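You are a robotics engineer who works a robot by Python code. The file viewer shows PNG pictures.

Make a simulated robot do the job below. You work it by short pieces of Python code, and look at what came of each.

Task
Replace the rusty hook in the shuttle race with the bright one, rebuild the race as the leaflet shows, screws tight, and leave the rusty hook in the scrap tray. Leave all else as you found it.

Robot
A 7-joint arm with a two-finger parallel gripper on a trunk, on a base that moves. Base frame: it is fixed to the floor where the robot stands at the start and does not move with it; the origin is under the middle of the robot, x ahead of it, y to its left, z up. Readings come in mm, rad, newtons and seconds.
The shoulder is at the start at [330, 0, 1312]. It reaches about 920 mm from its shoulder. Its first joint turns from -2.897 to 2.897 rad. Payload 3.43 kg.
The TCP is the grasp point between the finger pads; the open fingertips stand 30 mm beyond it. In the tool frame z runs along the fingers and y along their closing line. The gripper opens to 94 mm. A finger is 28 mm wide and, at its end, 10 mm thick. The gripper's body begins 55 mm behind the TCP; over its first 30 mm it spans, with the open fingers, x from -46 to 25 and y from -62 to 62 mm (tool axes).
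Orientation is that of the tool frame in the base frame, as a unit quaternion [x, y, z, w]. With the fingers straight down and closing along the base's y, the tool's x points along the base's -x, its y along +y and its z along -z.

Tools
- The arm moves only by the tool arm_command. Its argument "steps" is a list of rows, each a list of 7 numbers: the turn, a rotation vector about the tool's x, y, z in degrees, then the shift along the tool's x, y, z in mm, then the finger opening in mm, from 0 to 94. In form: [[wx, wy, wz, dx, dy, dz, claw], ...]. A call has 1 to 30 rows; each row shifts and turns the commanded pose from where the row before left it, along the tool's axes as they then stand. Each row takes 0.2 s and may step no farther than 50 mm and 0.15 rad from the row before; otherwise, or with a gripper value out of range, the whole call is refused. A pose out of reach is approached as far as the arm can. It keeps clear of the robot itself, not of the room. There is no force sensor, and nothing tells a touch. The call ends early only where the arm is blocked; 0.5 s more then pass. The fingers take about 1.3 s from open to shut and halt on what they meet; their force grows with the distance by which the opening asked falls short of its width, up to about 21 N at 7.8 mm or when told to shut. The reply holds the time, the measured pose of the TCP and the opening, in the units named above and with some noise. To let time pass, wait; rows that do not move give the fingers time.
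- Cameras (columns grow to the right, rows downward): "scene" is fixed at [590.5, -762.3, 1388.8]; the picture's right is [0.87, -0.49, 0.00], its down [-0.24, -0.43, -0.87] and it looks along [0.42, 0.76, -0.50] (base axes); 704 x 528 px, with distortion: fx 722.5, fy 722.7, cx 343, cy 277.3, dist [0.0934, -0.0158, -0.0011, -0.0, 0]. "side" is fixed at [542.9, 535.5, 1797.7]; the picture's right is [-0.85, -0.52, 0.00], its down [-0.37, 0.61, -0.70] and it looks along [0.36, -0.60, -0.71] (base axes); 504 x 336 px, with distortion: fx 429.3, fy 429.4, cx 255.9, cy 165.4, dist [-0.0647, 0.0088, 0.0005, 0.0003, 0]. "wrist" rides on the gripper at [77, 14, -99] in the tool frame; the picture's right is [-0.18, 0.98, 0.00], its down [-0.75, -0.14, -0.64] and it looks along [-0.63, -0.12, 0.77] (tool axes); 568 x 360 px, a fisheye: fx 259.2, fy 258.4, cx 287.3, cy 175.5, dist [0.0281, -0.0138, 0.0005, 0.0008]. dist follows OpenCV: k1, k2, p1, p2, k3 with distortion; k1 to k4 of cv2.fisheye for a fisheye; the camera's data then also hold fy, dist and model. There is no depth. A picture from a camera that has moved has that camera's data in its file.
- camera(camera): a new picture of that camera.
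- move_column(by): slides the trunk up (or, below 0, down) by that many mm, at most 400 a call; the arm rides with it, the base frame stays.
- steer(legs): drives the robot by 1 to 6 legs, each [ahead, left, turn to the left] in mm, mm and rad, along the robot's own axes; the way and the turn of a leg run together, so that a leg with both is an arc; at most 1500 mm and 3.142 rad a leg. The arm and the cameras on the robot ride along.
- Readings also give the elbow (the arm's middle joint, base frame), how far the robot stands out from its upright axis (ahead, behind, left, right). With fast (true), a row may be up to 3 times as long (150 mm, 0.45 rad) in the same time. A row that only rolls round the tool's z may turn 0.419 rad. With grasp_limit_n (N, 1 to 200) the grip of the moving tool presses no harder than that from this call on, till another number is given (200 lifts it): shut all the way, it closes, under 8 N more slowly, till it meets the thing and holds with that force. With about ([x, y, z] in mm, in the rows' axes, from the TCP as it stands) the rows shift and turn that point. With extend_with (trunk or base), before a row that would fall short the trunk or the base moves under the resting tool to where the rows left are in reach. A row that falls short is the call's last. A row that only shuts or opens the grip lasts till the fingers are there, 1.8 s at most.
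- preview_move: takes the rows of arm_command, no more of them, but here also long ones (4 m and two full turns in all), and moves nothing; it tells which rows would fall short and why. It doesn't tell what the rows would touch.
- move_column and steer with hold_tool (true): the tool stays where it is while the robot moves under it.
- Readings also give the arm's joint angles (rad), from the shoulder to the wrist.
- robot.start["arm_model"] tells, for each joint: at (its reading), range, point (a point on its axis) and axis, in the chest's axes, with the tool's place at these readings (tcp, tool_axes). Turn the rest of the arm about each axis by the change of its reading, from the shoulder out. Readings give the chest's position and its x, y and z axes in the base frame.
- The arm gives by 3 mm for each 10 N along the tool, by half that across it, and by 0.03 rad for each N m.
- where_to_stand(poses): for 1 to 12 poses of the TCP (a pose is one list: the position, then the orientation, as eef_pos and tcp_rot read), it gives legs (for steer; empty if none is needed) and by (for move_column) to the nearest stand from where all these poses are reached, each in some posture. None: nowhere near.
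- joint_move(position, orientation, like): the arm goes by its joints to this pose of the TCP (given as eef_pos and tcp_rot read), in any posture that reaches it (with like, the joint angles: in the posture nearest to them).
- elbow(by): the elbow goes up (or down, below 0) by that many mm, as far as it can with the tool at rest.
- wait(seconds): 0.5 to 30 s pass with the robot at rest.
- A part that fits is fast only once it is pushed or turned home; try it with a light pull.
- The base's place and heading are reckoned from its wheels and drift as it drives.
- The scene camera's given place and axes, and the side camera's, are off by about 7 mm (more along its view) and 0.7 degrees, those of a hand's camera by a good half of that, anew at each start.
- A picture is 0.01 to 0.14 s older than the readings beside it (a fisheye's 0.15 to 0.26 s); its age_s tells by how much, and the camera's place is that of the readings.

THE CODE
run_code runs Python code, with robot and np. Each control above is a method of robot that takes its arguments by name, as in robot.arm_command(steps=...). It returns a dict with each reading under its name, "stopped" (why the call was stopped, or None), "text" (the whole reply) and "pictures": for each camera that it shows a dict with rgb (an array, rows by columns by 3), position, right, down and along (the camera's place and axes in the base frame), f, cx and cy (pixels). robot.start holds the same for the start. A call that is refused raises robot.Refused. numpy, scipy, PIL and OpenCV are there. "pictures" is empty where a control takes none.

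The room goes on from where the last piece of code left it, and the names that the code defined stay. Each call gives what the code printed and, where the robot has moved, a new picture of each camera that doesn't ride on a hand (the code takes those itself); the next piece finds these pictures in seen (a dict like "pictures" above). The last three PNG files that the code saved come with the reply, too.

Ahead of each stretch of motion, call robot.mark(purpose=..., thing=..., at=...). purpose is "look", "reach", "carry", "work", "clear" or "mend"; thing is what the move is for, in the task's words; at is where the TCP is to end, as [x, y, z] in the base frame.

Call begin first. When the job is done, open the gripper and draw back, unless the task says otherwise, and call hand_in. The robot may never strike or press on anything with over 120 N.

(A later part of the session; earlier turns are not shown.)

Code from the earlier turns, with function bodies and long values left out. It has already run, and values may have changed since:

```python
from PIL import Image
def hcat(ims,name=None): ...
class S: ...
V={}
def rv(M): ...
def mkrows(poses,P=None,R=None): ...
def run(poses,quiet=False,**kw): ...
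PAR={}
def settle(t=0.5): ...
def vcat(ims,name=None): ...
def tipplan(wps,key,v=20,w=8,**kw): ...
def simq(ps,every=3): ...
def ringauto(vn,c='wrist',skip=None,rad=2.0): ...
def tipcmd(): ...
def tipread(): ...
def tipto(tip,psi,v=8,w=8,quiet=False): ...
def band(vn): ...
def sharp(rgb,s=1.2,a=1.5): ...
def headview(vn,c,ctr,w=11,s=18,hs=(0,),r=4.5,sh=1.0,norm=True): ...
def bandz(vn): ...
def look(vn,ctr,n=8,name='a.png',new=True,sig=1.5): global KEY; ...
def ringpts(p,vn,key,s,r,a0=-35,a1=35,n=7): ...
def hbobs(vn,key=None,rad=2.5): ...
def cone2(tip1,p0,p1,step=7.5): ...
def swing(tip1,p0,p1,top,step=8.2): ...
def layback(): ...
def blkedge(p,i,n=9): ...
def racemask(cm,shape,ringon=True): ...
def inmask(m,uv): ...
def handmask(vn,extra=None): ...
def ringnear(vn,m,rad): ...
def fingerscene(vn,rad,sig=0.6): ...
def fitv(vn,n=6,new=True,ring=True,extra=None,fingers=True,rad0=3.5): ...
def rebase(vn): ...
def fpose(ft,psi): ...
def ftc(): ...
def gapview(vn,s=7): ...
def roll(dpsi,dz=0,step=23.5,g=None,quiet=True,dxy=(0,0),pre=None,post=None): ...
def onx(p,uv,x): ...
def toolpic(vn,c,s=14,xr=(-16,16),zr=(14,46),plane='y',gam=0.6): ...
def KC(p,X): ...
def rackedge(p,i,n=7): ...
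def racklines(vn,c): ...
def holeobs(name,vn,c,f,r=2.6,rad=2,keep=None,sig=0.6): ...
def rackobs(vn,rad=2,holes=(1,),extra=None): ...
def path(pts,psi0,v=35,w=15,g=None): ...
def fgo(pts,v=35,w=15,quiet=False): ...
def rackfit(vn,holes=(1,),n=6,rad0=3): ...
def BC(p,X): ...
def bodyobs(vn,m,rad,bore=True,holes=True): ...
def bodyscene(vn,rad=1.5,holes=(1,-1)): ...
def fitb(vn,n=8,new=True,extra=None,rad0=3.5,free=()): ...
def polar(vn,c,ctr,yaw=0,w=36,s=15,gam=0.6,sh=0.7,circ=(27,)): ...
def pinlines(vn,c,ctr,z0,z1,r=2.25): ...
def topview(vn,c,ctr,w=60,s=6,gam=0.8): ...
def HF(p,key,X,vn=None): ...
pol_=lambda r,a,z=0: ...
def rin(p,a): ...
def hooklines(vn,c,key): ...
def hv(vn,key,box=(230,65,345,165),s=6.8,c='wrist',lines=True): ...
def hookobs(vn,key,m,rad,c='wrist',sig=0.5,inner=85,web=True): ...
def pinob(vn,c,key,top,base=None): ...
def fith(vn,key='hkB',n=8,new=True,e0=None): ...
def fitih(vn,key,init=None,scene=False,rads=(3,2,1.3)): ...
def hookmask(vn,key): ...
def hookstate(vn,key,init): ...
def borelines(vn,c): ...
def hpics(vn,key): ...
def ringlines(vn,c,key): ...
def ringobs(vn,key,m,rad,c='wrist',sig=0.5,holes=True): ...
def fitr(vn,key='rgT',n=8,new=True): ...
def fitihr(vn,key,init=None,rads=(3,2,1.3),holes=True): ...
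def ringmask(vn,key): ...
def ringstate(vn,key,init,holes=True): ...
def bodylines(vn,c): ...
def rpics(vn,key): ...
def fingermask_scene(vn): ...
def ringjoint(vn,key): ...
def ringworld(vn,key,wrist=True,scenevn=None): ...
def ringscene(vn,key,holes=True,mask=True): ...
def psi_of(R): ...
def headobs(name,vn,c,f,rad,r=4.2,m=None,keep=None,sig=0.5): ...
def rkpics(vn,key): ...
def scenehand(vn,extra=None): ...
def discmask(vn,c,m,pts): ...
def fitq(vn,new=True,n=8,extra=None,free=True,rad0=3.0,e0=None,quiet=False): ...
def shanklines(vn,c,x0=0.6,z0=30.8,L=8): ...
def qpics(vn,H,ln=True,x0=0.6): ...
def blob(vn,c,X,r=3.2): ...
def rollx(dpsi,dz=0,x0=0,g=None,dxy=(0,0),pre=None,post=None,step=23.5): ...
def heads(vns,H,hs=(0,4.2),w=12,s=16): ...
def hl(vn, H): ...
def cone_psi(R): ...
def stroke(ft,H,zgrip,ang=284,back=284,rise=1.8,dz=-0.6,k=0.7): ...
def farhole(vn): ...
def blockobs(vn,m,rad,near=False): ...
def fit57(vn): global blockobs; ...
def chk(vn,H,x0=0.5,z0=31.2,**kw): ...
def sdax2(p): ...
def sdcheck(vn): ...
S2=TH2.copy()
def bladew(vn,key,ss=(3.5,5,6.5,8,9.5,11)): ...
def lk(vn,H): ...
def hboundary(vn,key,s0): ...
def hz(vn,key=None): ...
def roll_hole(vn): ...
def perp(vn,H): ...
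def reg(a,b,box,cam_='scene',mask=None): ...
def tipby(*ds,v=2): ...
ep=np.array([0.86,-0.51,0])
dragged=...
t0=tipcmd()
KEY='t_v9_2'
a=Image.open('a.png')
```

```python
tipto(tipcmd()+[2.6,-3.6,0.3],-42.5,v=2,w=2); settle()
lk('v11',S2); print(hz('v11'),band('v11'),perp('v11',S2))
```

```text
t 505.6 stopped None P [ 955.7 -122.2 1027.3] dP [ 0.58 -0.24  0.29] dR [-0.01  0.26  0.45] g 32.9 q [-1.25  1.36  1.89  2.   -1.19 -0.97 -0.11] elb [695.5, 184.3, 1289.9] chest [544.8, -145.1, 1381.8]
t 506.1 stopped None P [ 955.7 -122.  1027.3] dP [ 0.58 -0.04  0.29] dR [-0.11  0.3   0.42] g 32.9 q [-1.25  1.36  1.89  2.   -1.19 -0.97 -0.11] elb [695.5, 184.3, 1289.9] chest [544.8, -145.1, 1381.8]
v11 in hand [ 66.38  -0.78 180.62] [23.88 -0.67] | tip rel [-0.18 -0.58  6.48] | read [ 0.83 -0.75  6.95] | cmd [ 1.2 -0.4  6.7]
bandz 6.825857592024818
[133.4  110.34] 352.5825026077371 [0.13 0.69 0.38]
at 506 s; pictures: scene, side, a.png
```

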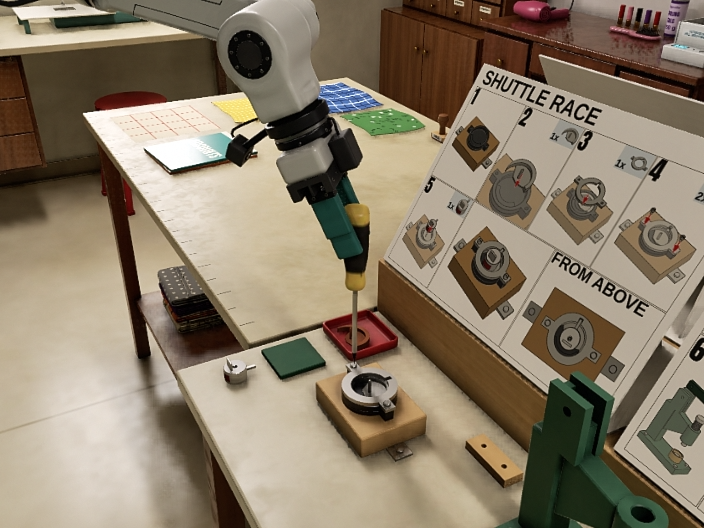

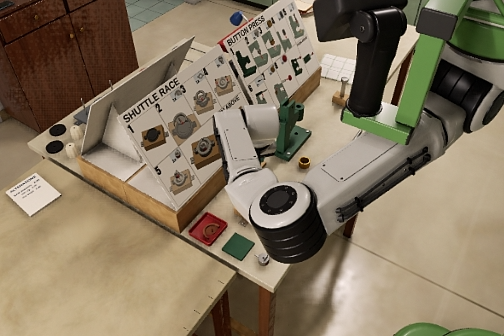

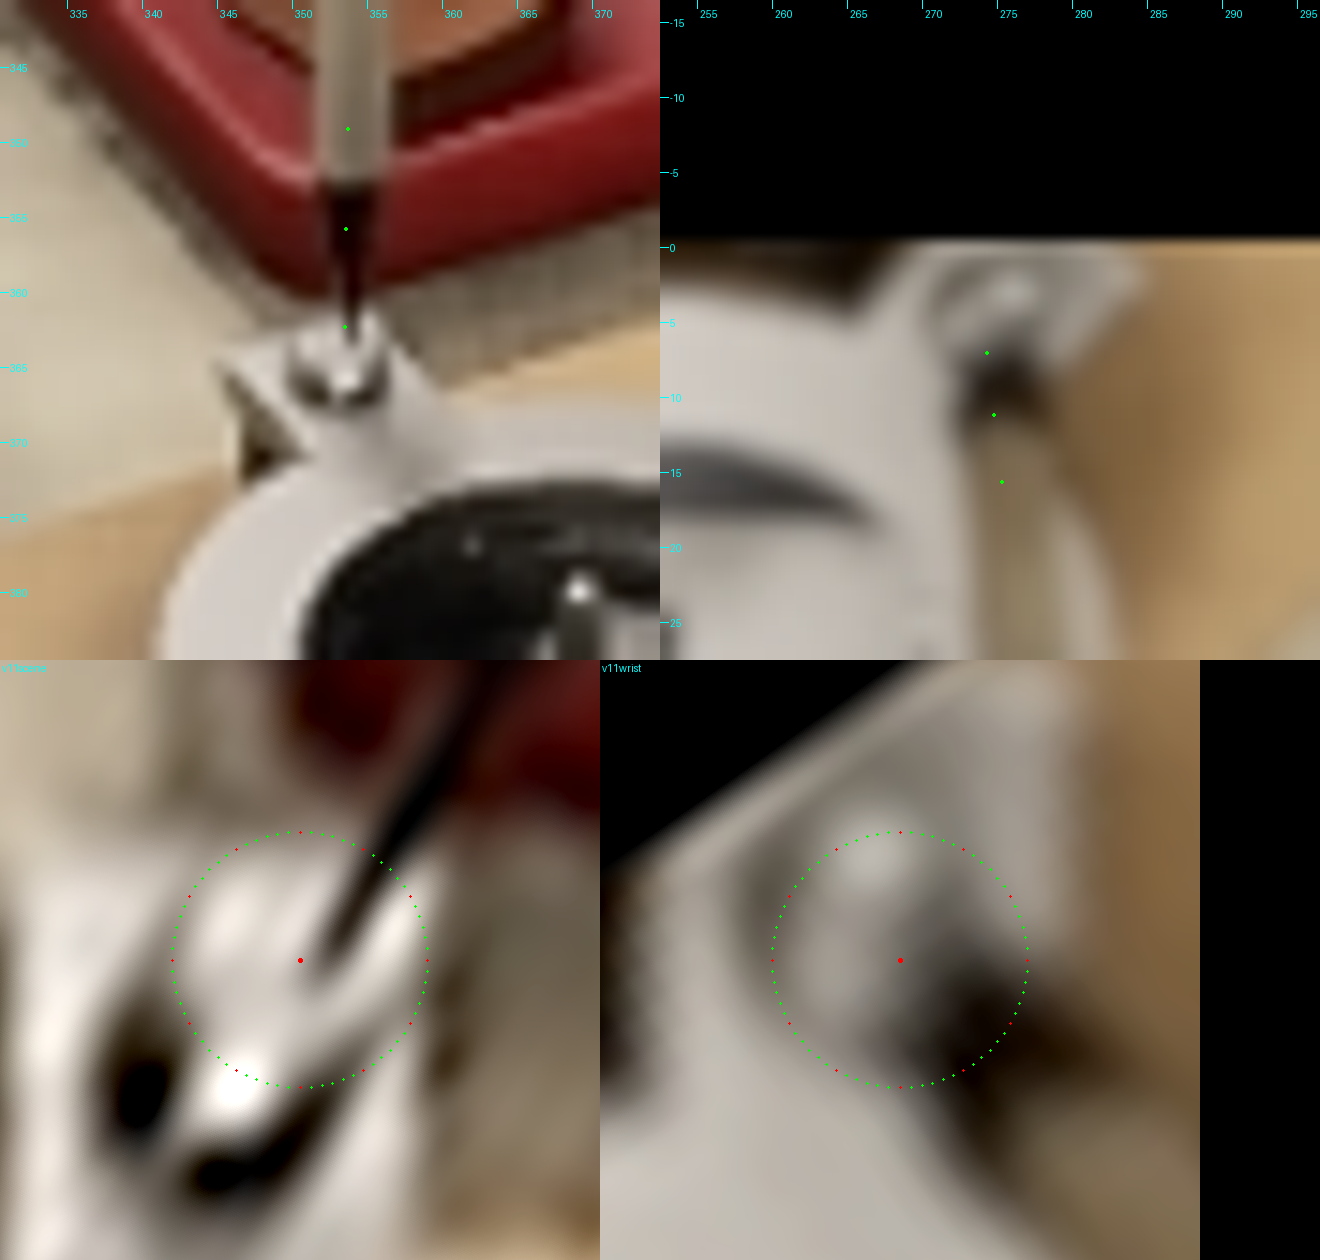

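```python
def feel(h,ep,c=0.0,A=0.9,n=7,dz=0.28,press=4.0):
    """lower the blade by h onto the head, feeling sideways for the slot, then press"""
    t=PAR[KEY][:3]; t0=tipcmd(); z0=-(h-n*dz/2); pts=[(c/2,z0/2),(c,z0)]
    for i in range(n):
        s=(-1)**i*-1; pts+=[(c+s*A,z0-dz*(i+.5)),(c,z0-dz*(i+1))]
    z1=pts[-1][1]; pts+=[(c,z1+(-h-press-z1)*f) for f in (.25,.5,.75,1)]
    return [(t0+ep*a+[0,0,z]-S.Rc@t,S.Rc,0) for a,z in pts]
robot.mark(purpose="work",thing="far screw",at=[float(a) for a in S.Pc+[0,0,-5.5]])
run(feel(1.9,ep,c=-0.2,press=3.5)); settle()
lk('v12',S2); print(hz('v12'),band('v12'),perp('v12',S2))
```

```text
t 510.2 stopped None P [ 954.8 -121.1 1025.5] dP [-0.14  0.75  3.89] dR [-0.03  0.27  0.55] g 32.9 q [-1.25  1.35  1.89  1.99 -1.19 -0.97 -0.1 ] elb [696.8, 183.7, 1289.3] chest [544.3, -145.1, 1382.0]
t 510.7 stopped None P [ 954.8 -121.1 1025.5] dP [-0.14  0.75  3.89] dR [-0.03  0.27  0.55] g 32.9 q [-1.25  1.35  1.89  1.99 -1.19 -0.97 -0.1 ] elb [696.8, 183.7, 1289.3] chest [544.4, -145.0, 1381.9]
v12 in hand [ 66.19  -0.93 180.66] [23.78 -0.75] | tip rel [-1.24 -0.06  4.38] | read [0.09 0.2  5.18] | cmd [ 1.06 -0.55  1.33]
bandz 5.434323325062223
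[131.69 108.49] 353.54162719456565 [-1.06 -1.02 -1.03]
at 511 s; pictures: scene, side, a.png
```

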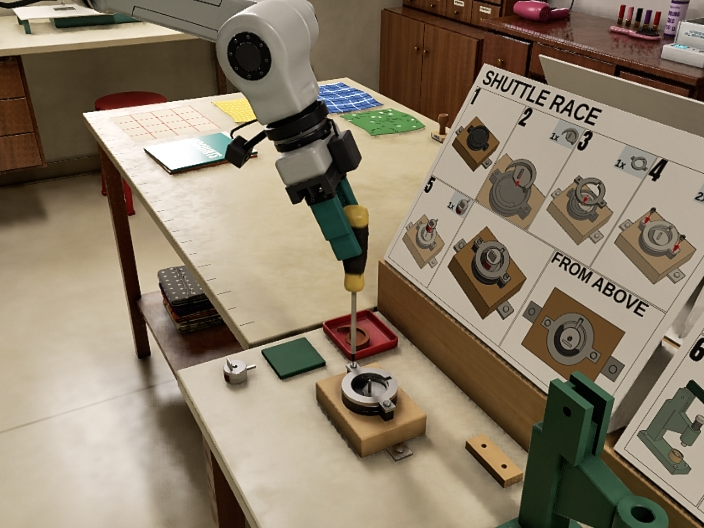

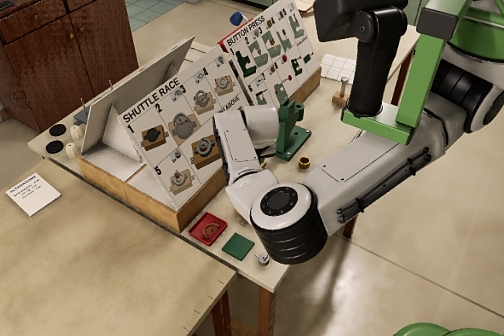

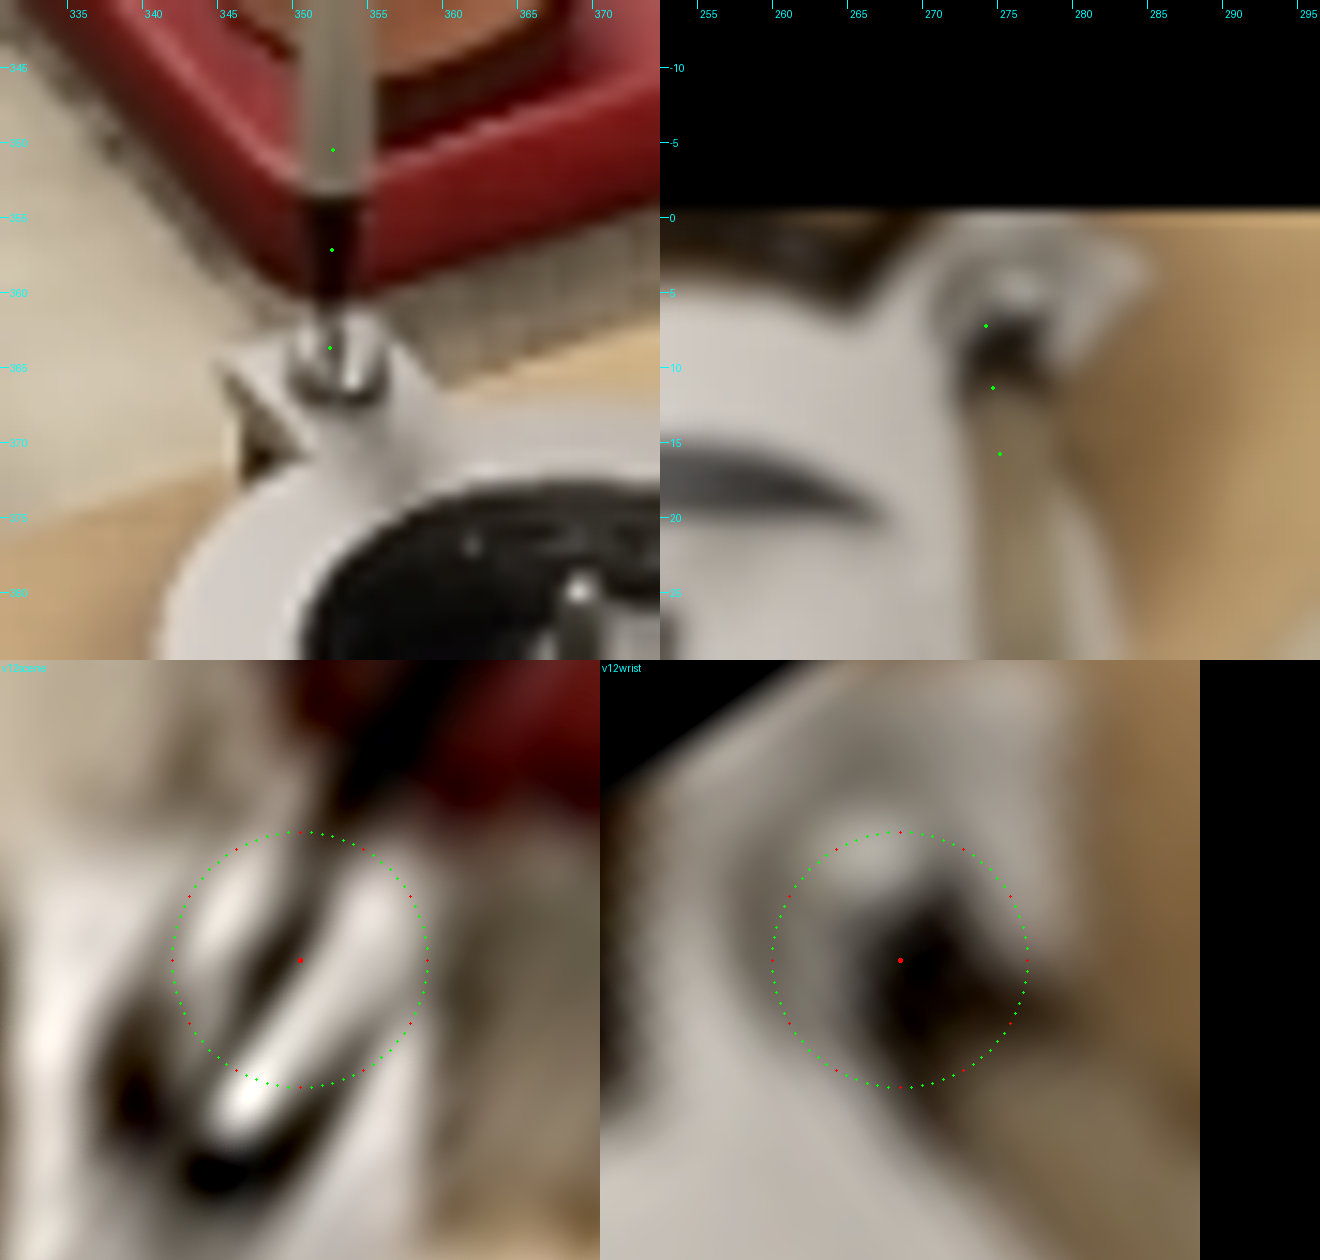

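```python
def retap(dl,up=5.0,dn=5.0,al=0.0):
    t0=tipcmd(); ea=np.array([-ep[1],ep[0],0]); d=ep*dl+ea*al
    run(tipplan([(t0+d*0.3+[0,0,up-0.6],None,0,3),(t0+d+[0,0,up],None,0,1.5),(t0+d+[0,0,up-2.2],None,0,1.2),(t0+d+[0,0,up-dn],None,0,2.5)],KEY)); settle()
retap(0.8,al=0.4)
lk('v13',S2); print(hz('v13'),band('v13'),perp('v13',S2))
```

```text
t 512.2 stopped None P [ 956.6 -121.8 1023.4] dP [0.76 0.12 1.79] dR [0.12 0.35 0.61] g 32.9 q [-1.24  1.35  1.89  1.98 -1.19 -0.97 -0.1 ] elb [694.8, 185.9, 1288.5] chest [544.5, -145.0, 1381.9]
t 512.7 stopped None P [ 956.6 -121.5 1023.3] dP [0.76 0.42 1.69] dR [-0.03  0.27  0.55] g 32.9 q [-1.24  1.35  1.89  1.98 -1.19 -0.97 -0.1 ] elb [696.5, 184.5, 1290.9] chest [544.5, -145.0, 1381.8]
v13 in hand [ 66.8   -0.82 180.5 ] [24.  -0.7] | tip rel [-0.07  0.99  2.56] | read [1.51 0.29 2.88] | cmd [ 1.57 -0.11  1.23]
bandz 2.9140009087528824
[129.6  106.56] 354.4960684839848 [-0.23 -0.5  -0.44]
at 513 s; pictures: scene, side, a.png
```

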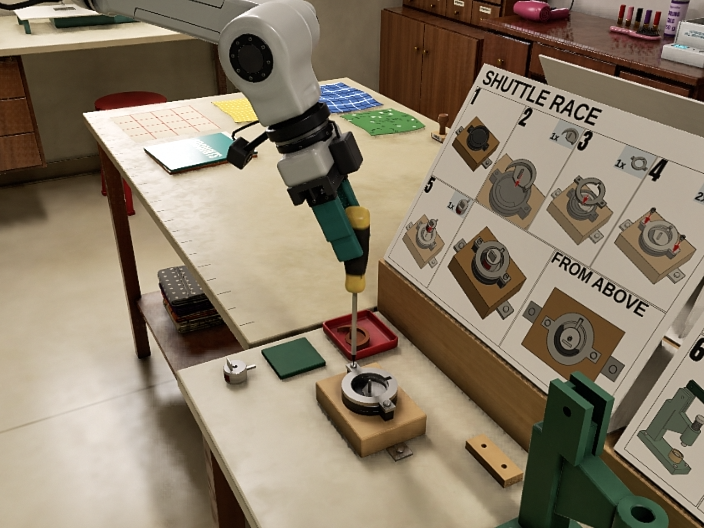

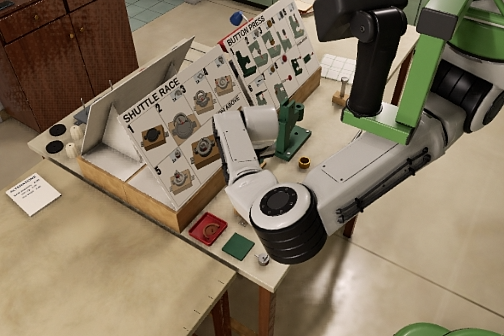

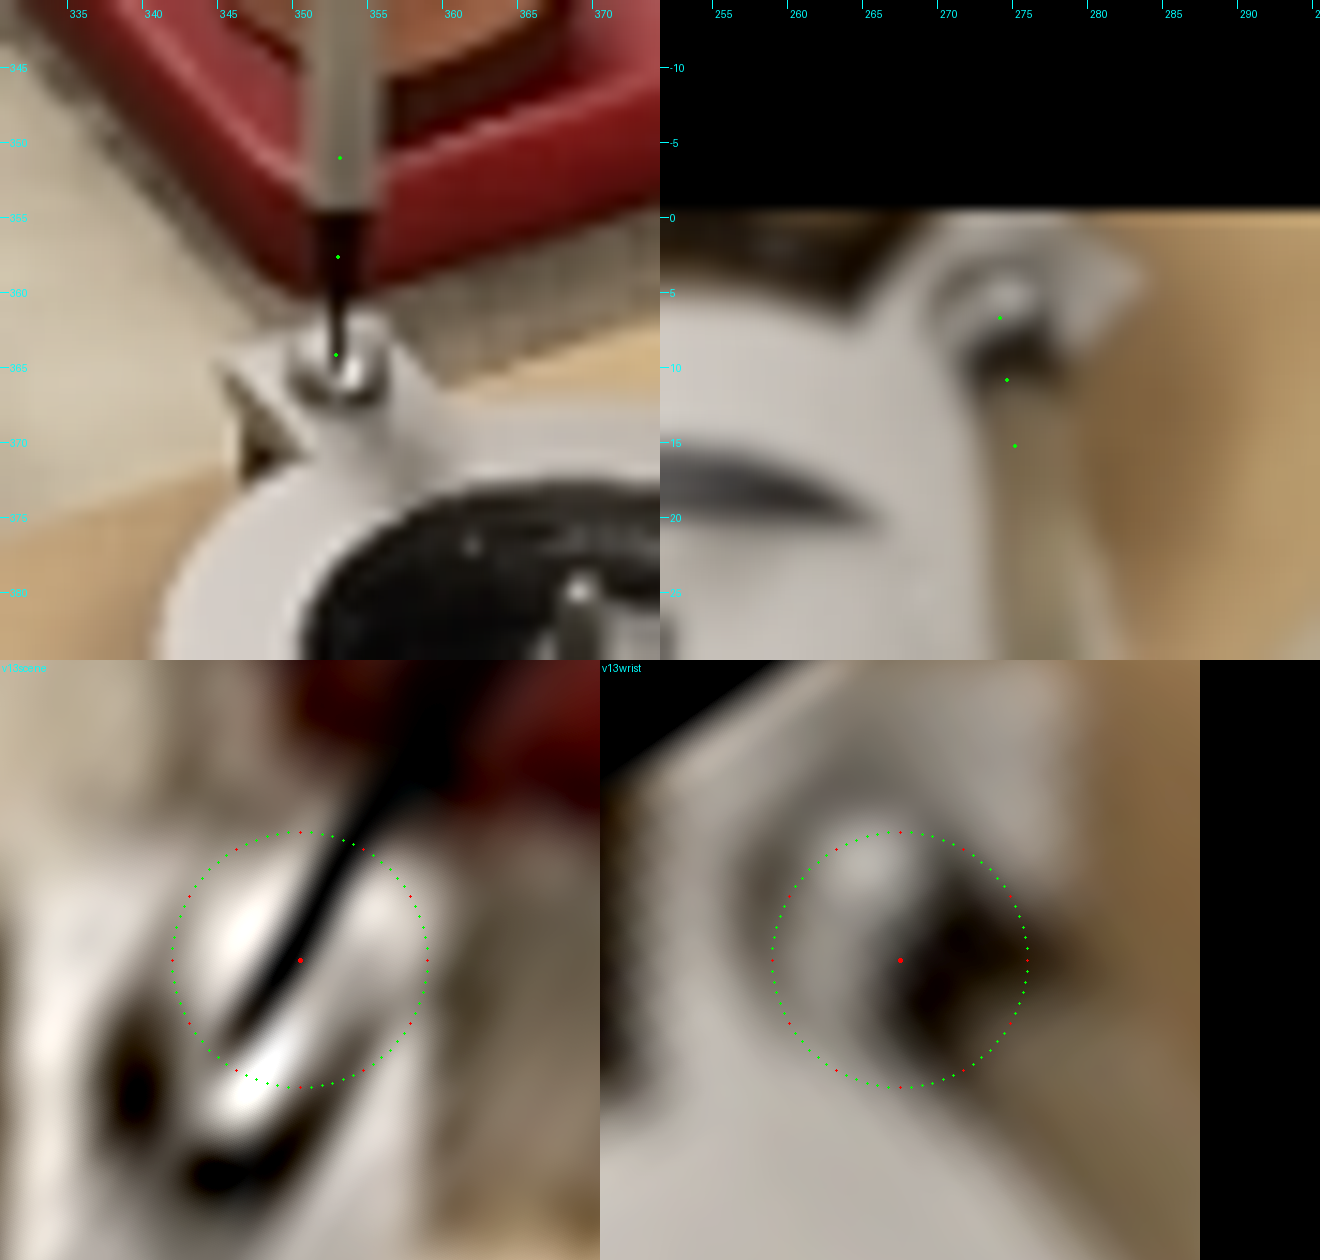

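```python
def load(vn):
    d=np.degrees(V[vn]['Rc'].T@rv(V[vn]['R']@V[vn]['Rc'].T)); a=PAR[KEY][3]; return round(-(d[0]*np.sin(a)+d[2]*np.cos(a)),2)
run(cone2(tipcmd()+[-0.2,0,-2.0],-42.5,-48,step=2.75),quiet=True)
run(cone2(tipcmd()+[-0.6,0.1,-0.2],-48,-90,step=5.3)); settle()
lk('v14',S2); print(hz('v14'),band('v14'),'load',load('v13'),load('v14'))
hcat([roll_hole(k) for k in ('v13','v14')],'b.png')
```

```text
t 515.8 stopped None P [ 963.7 -116.1 1022.3] dP [0.91 0.33 2.94] dR [-0.32  0.11  0.22] g 32.9 q [-1.18  1.35  1.9   1.72 -1.68 -1.05  1.1 ] elb [716.3, 175.1, 1290.1] chest [545.5, -143.6, 1383.3]
t 516.3 stopped None P [ 963.8 -116.1 1022.2] dP [1.01 0.33 2.84] dR [-0.32  0.11  0.22] g 32.9 q [-1.18  1.35  1.9   1.72 -1.68 -1.05  1.1 ] elb [716.3, 175.1, 1290.1] chest [545.6, -143.6, 1383.2]
v14 in hand [ 67.27  -0.21 180.19] [24.06 -0.23] | tip rel [0.98 0.24 2.33] | read [ 2.06 -0.18  2.04] | cmd [ 1.39  0.55 -0.87]
bandz 2.8316365926577873
[129.34 106.36] 354.6372910084356 load 0.55 0.23
at 516 s; pictures: scene, side, a.png, b.png
```

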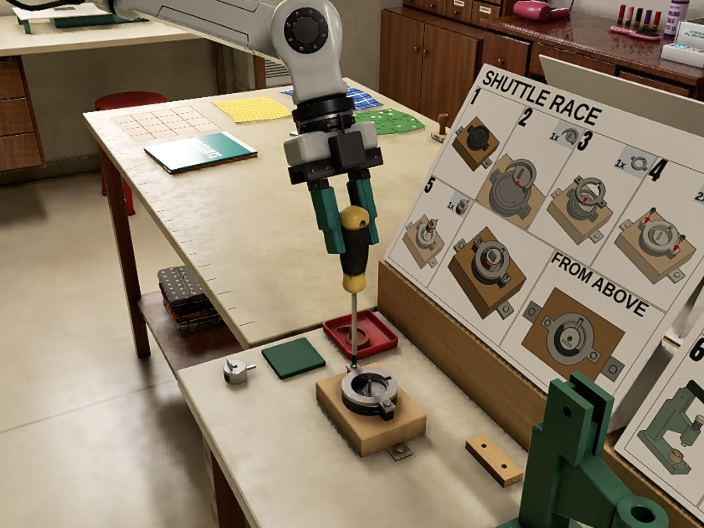

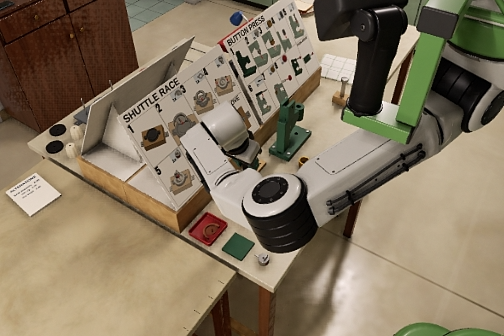

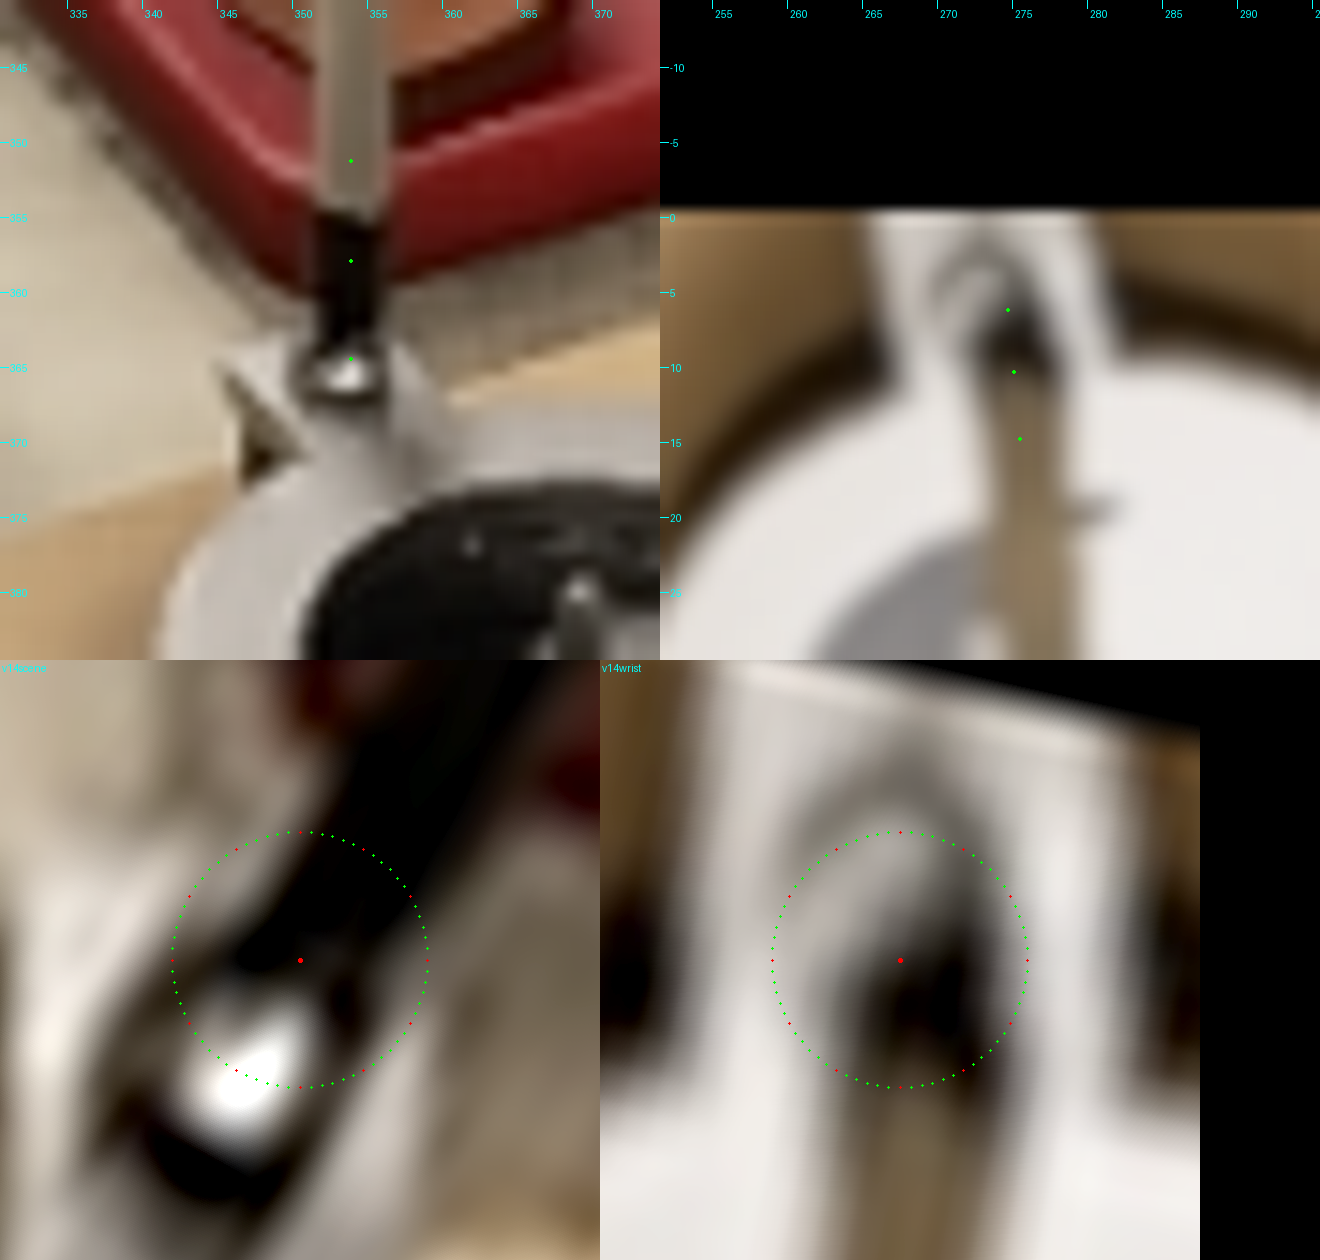

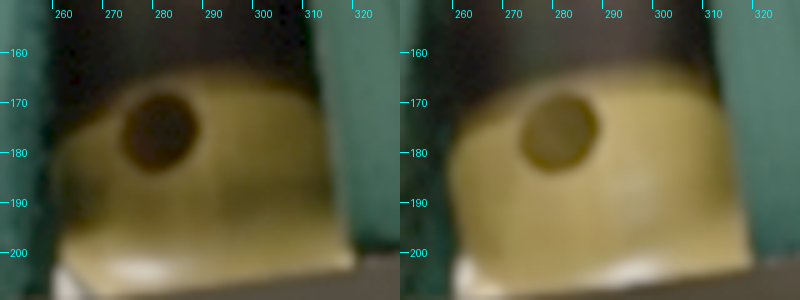

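```python
run(cone2(tipcmd()+[-0.8,-0.3,-0.2],-90,-135,step=5.7)); settle()
lk('v15',S2); print(hz('v15'),band('v15'),'load',load('v15'))
hcat([roll_hole(k) for k in ('v14','v15')],'b.png')
```

```text
t 518.3 stopped None P [ 974.4 -120.3 1023.9] dP [ 2.12 -0.64  4.74] dR [-0.6   0.06  0.45] g 32.9 q [-0.98  1.37  1.89  1.49 -1.82 -1.35  1.89] elb [777.5, 136.7, 1297.0] chest [545.7, -143.7, 1379.3]
t 518.8 stopped None P [ 974.1 -120.2 1023.9] dP [ 1.82 -0.54  4.74] dR [-0.63  0.05  0.34] g 32.9 q [-0.98  1.37  1.89  1.49 -1.82 -1.35  1.89] elb [774.3, 135.3, 1294.7] chest [545.6, -143.6, 1379.5]
v15 in hand [ 67.31  -0.24 180.33] [24.15 -0.19] | tip rel [ 0.46 -0.92  2.82] | read [ 2.27 -2.44  3.65] | cmd [ 0.55  0.26 -1.21]
bandz 1.7229044786045051
[130.22 107.05] 355.9362014757026 load 0.35
at 519 s; pictures: scene, side, a.png, b.png
```

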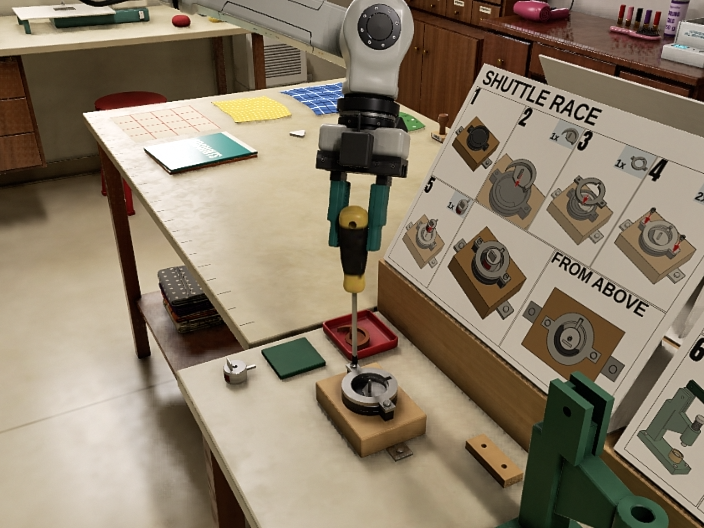

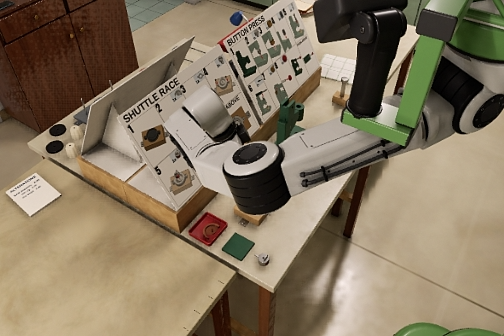

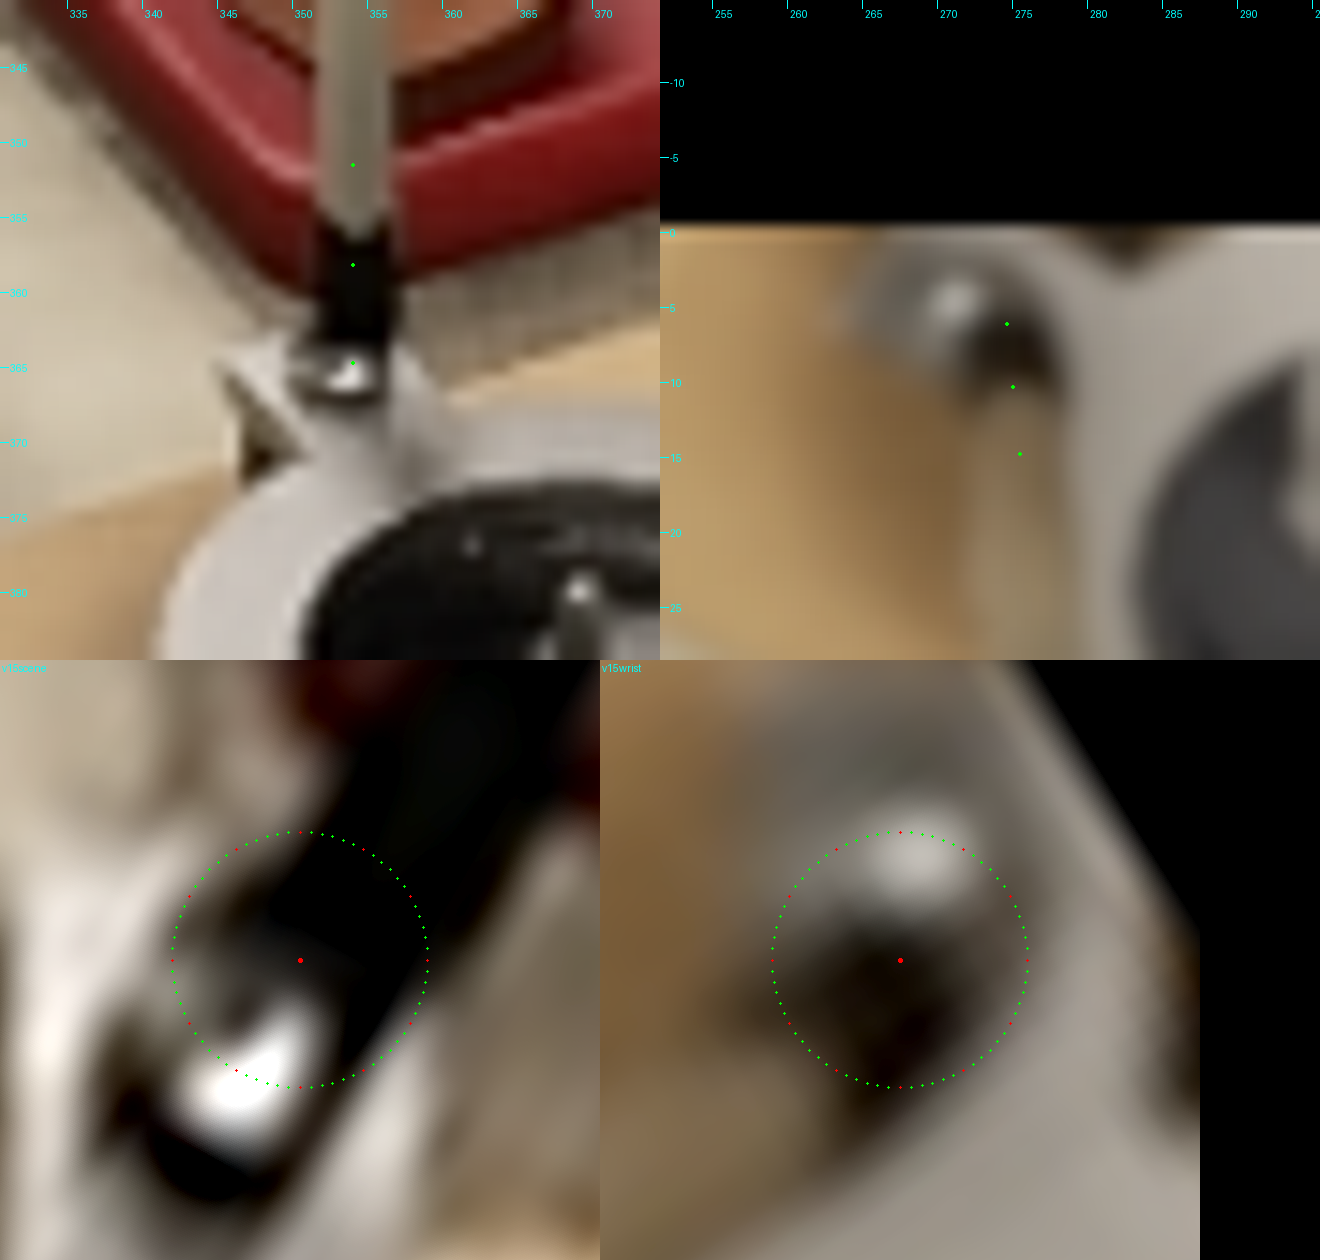

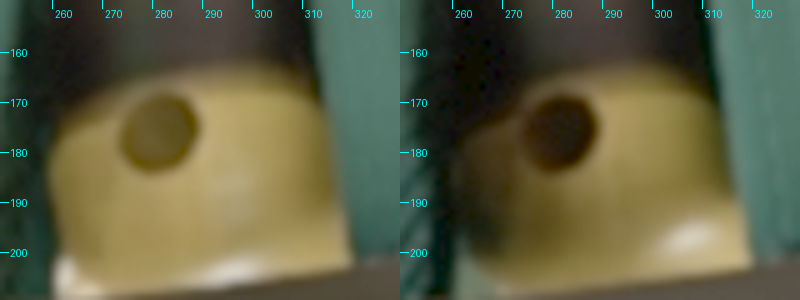

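```python
run(cone2(tipcmd()+[-0.3,-0.3,0],-135,-180,step=5.7)); settle()
lk('v16',S2); print(hz('v16'),band('v16'),'load',load('v16'),[load(k) for k in ('u22','u23','u24','u25','u26','v1')])
hcat([roll_hole(k) for k in ('v15','v16')],'b.png')
```

```text
t 520.8 stopped None P [ 979.4 -128.7 1023. ] dP [ 3.21 -0.24  3.86] dR [-0.63  0.67  0.49] g 32.9 q [-0.78  1.42  1.91  1.38 -1.74 -1.55  2.53] elb [830.5, 87.3, 1313.7] chest [546.2, -143.5, 1381.5]
t 521.3 stopped None P [ 979.4 -128.8 1023. ] dP [ 3.21 -0.34  3.86] dR [-0.43  0.56  0.33] g 32.9 q [-0.78  1.42  1.91  1.38 -1.74 -1.55  2.53] elb [830.5, 87.3, 1313.7] chest [546.2, -143.6, 1381.5]
v16 in hand [ 67.47   0.28 180.77] [24.35  0.11] | tip rel [-0.38 -1.99  1.99] | read [ 1.56 -2.44  2.33] | cmd [ 0.22 -0.56 -1.67]
bandz 2.64418042188629
[129.37 106.42] 355.93326232667204 load 0.33 [np.float64(0.14), np.float64(0.53), np.float64(0.85), np.float64(0.86), np.float64(1.27), np.float64(0.42)]
at 521 s; pictures: scene, side, a.png, b.png
```

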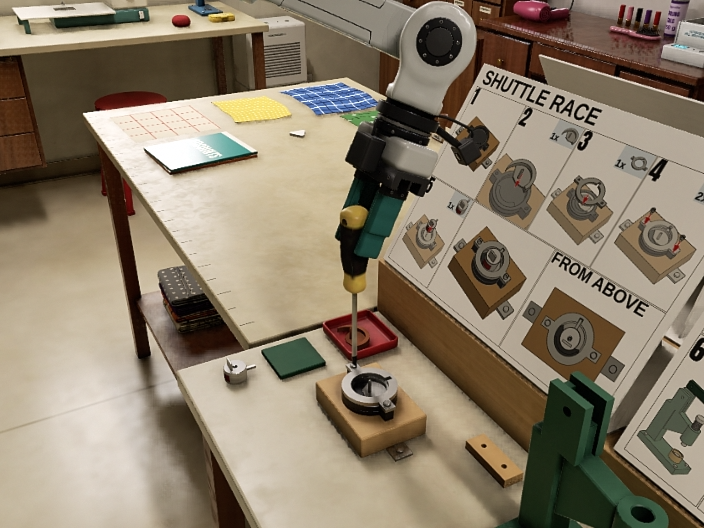

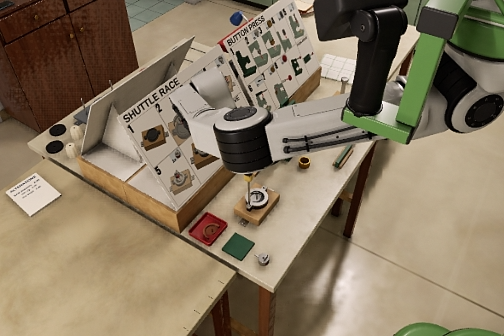

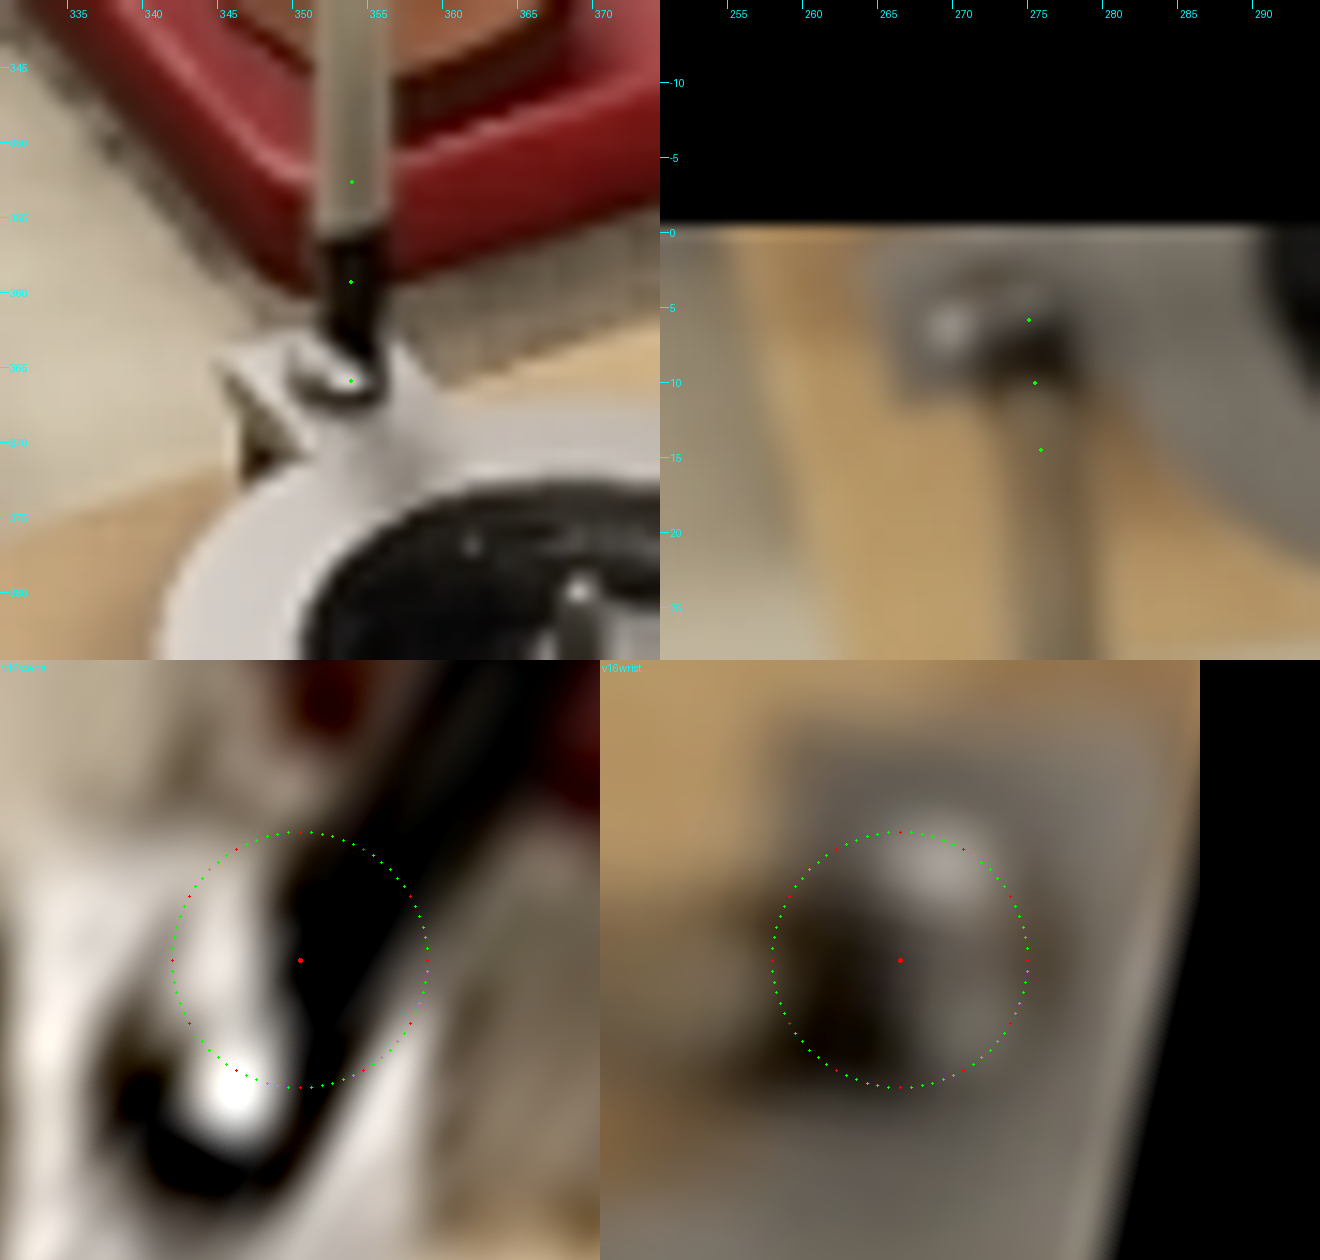

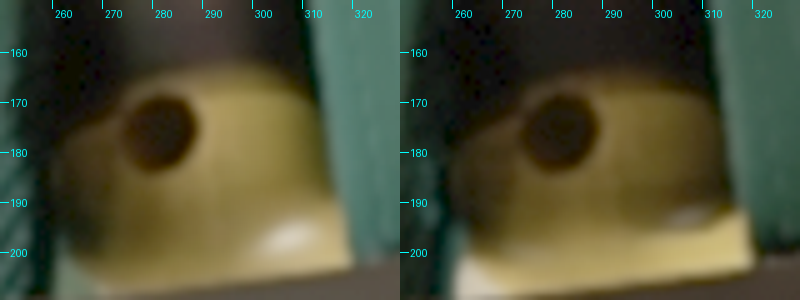

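```python
for pe in (-224,-220,-216,-212):
    ps=cone2(tipcmd()+[-0.4,0,0],-180,pe,step=5.5); tx=robot.preview_move(steps=mkrows(ps))['text']; print(pe,tx[:80])
    if tx.startswith('every'): break
run(ps); settle(); PSI=pe
lk('v17',S2); print(hz('v17'),band('v17'),'load',load('v17'))
hcat([roll_hole(k) for k in ('v16','v17')],'b.png')
```

```text
-224 would fall short: row 8 (row 8: joint 7 at its end (1 is at the shoulder); short
-220 every row is in reach
t 523.2 stopped None P [ 975.2 -137.  1022.4] dP [1.86 0.85 3.3 ] dR [-0.02  0.37  0.44] g 32.9 q [-0.66  1.49  1.97  1.47 -1.59 -1.59  3.  ] elb [858.3, 52.5, 1335.0] chest [544.4, -143.6, 1381.6]
t 523.7 stopped None P [ 975.2 -137.  1022.4] dP [1.86 0.85 3.3 ] dR [-0.04  0.38  0.33] g 32.9 q [-0.66  1.49  1.97  1.47 -1.59 -1.59  3.  ] elb [858.3, 52.5, 1335.0] chest [544.4, -143.6, 1381.7]
v17 in hand [ 67.46   0.25 180.84] [24.31  0.06] | tip rel [-1.   -0.57  1.53] | read [0.34 0.13 1.63] | cmd [-0.18 -0.52 -1.73]
bandz 1.3848735373018144
[129.41 105.93] 356.3901839152778 load 0.33
at 524 s; pictures: scene, side, a.png, b.png
```

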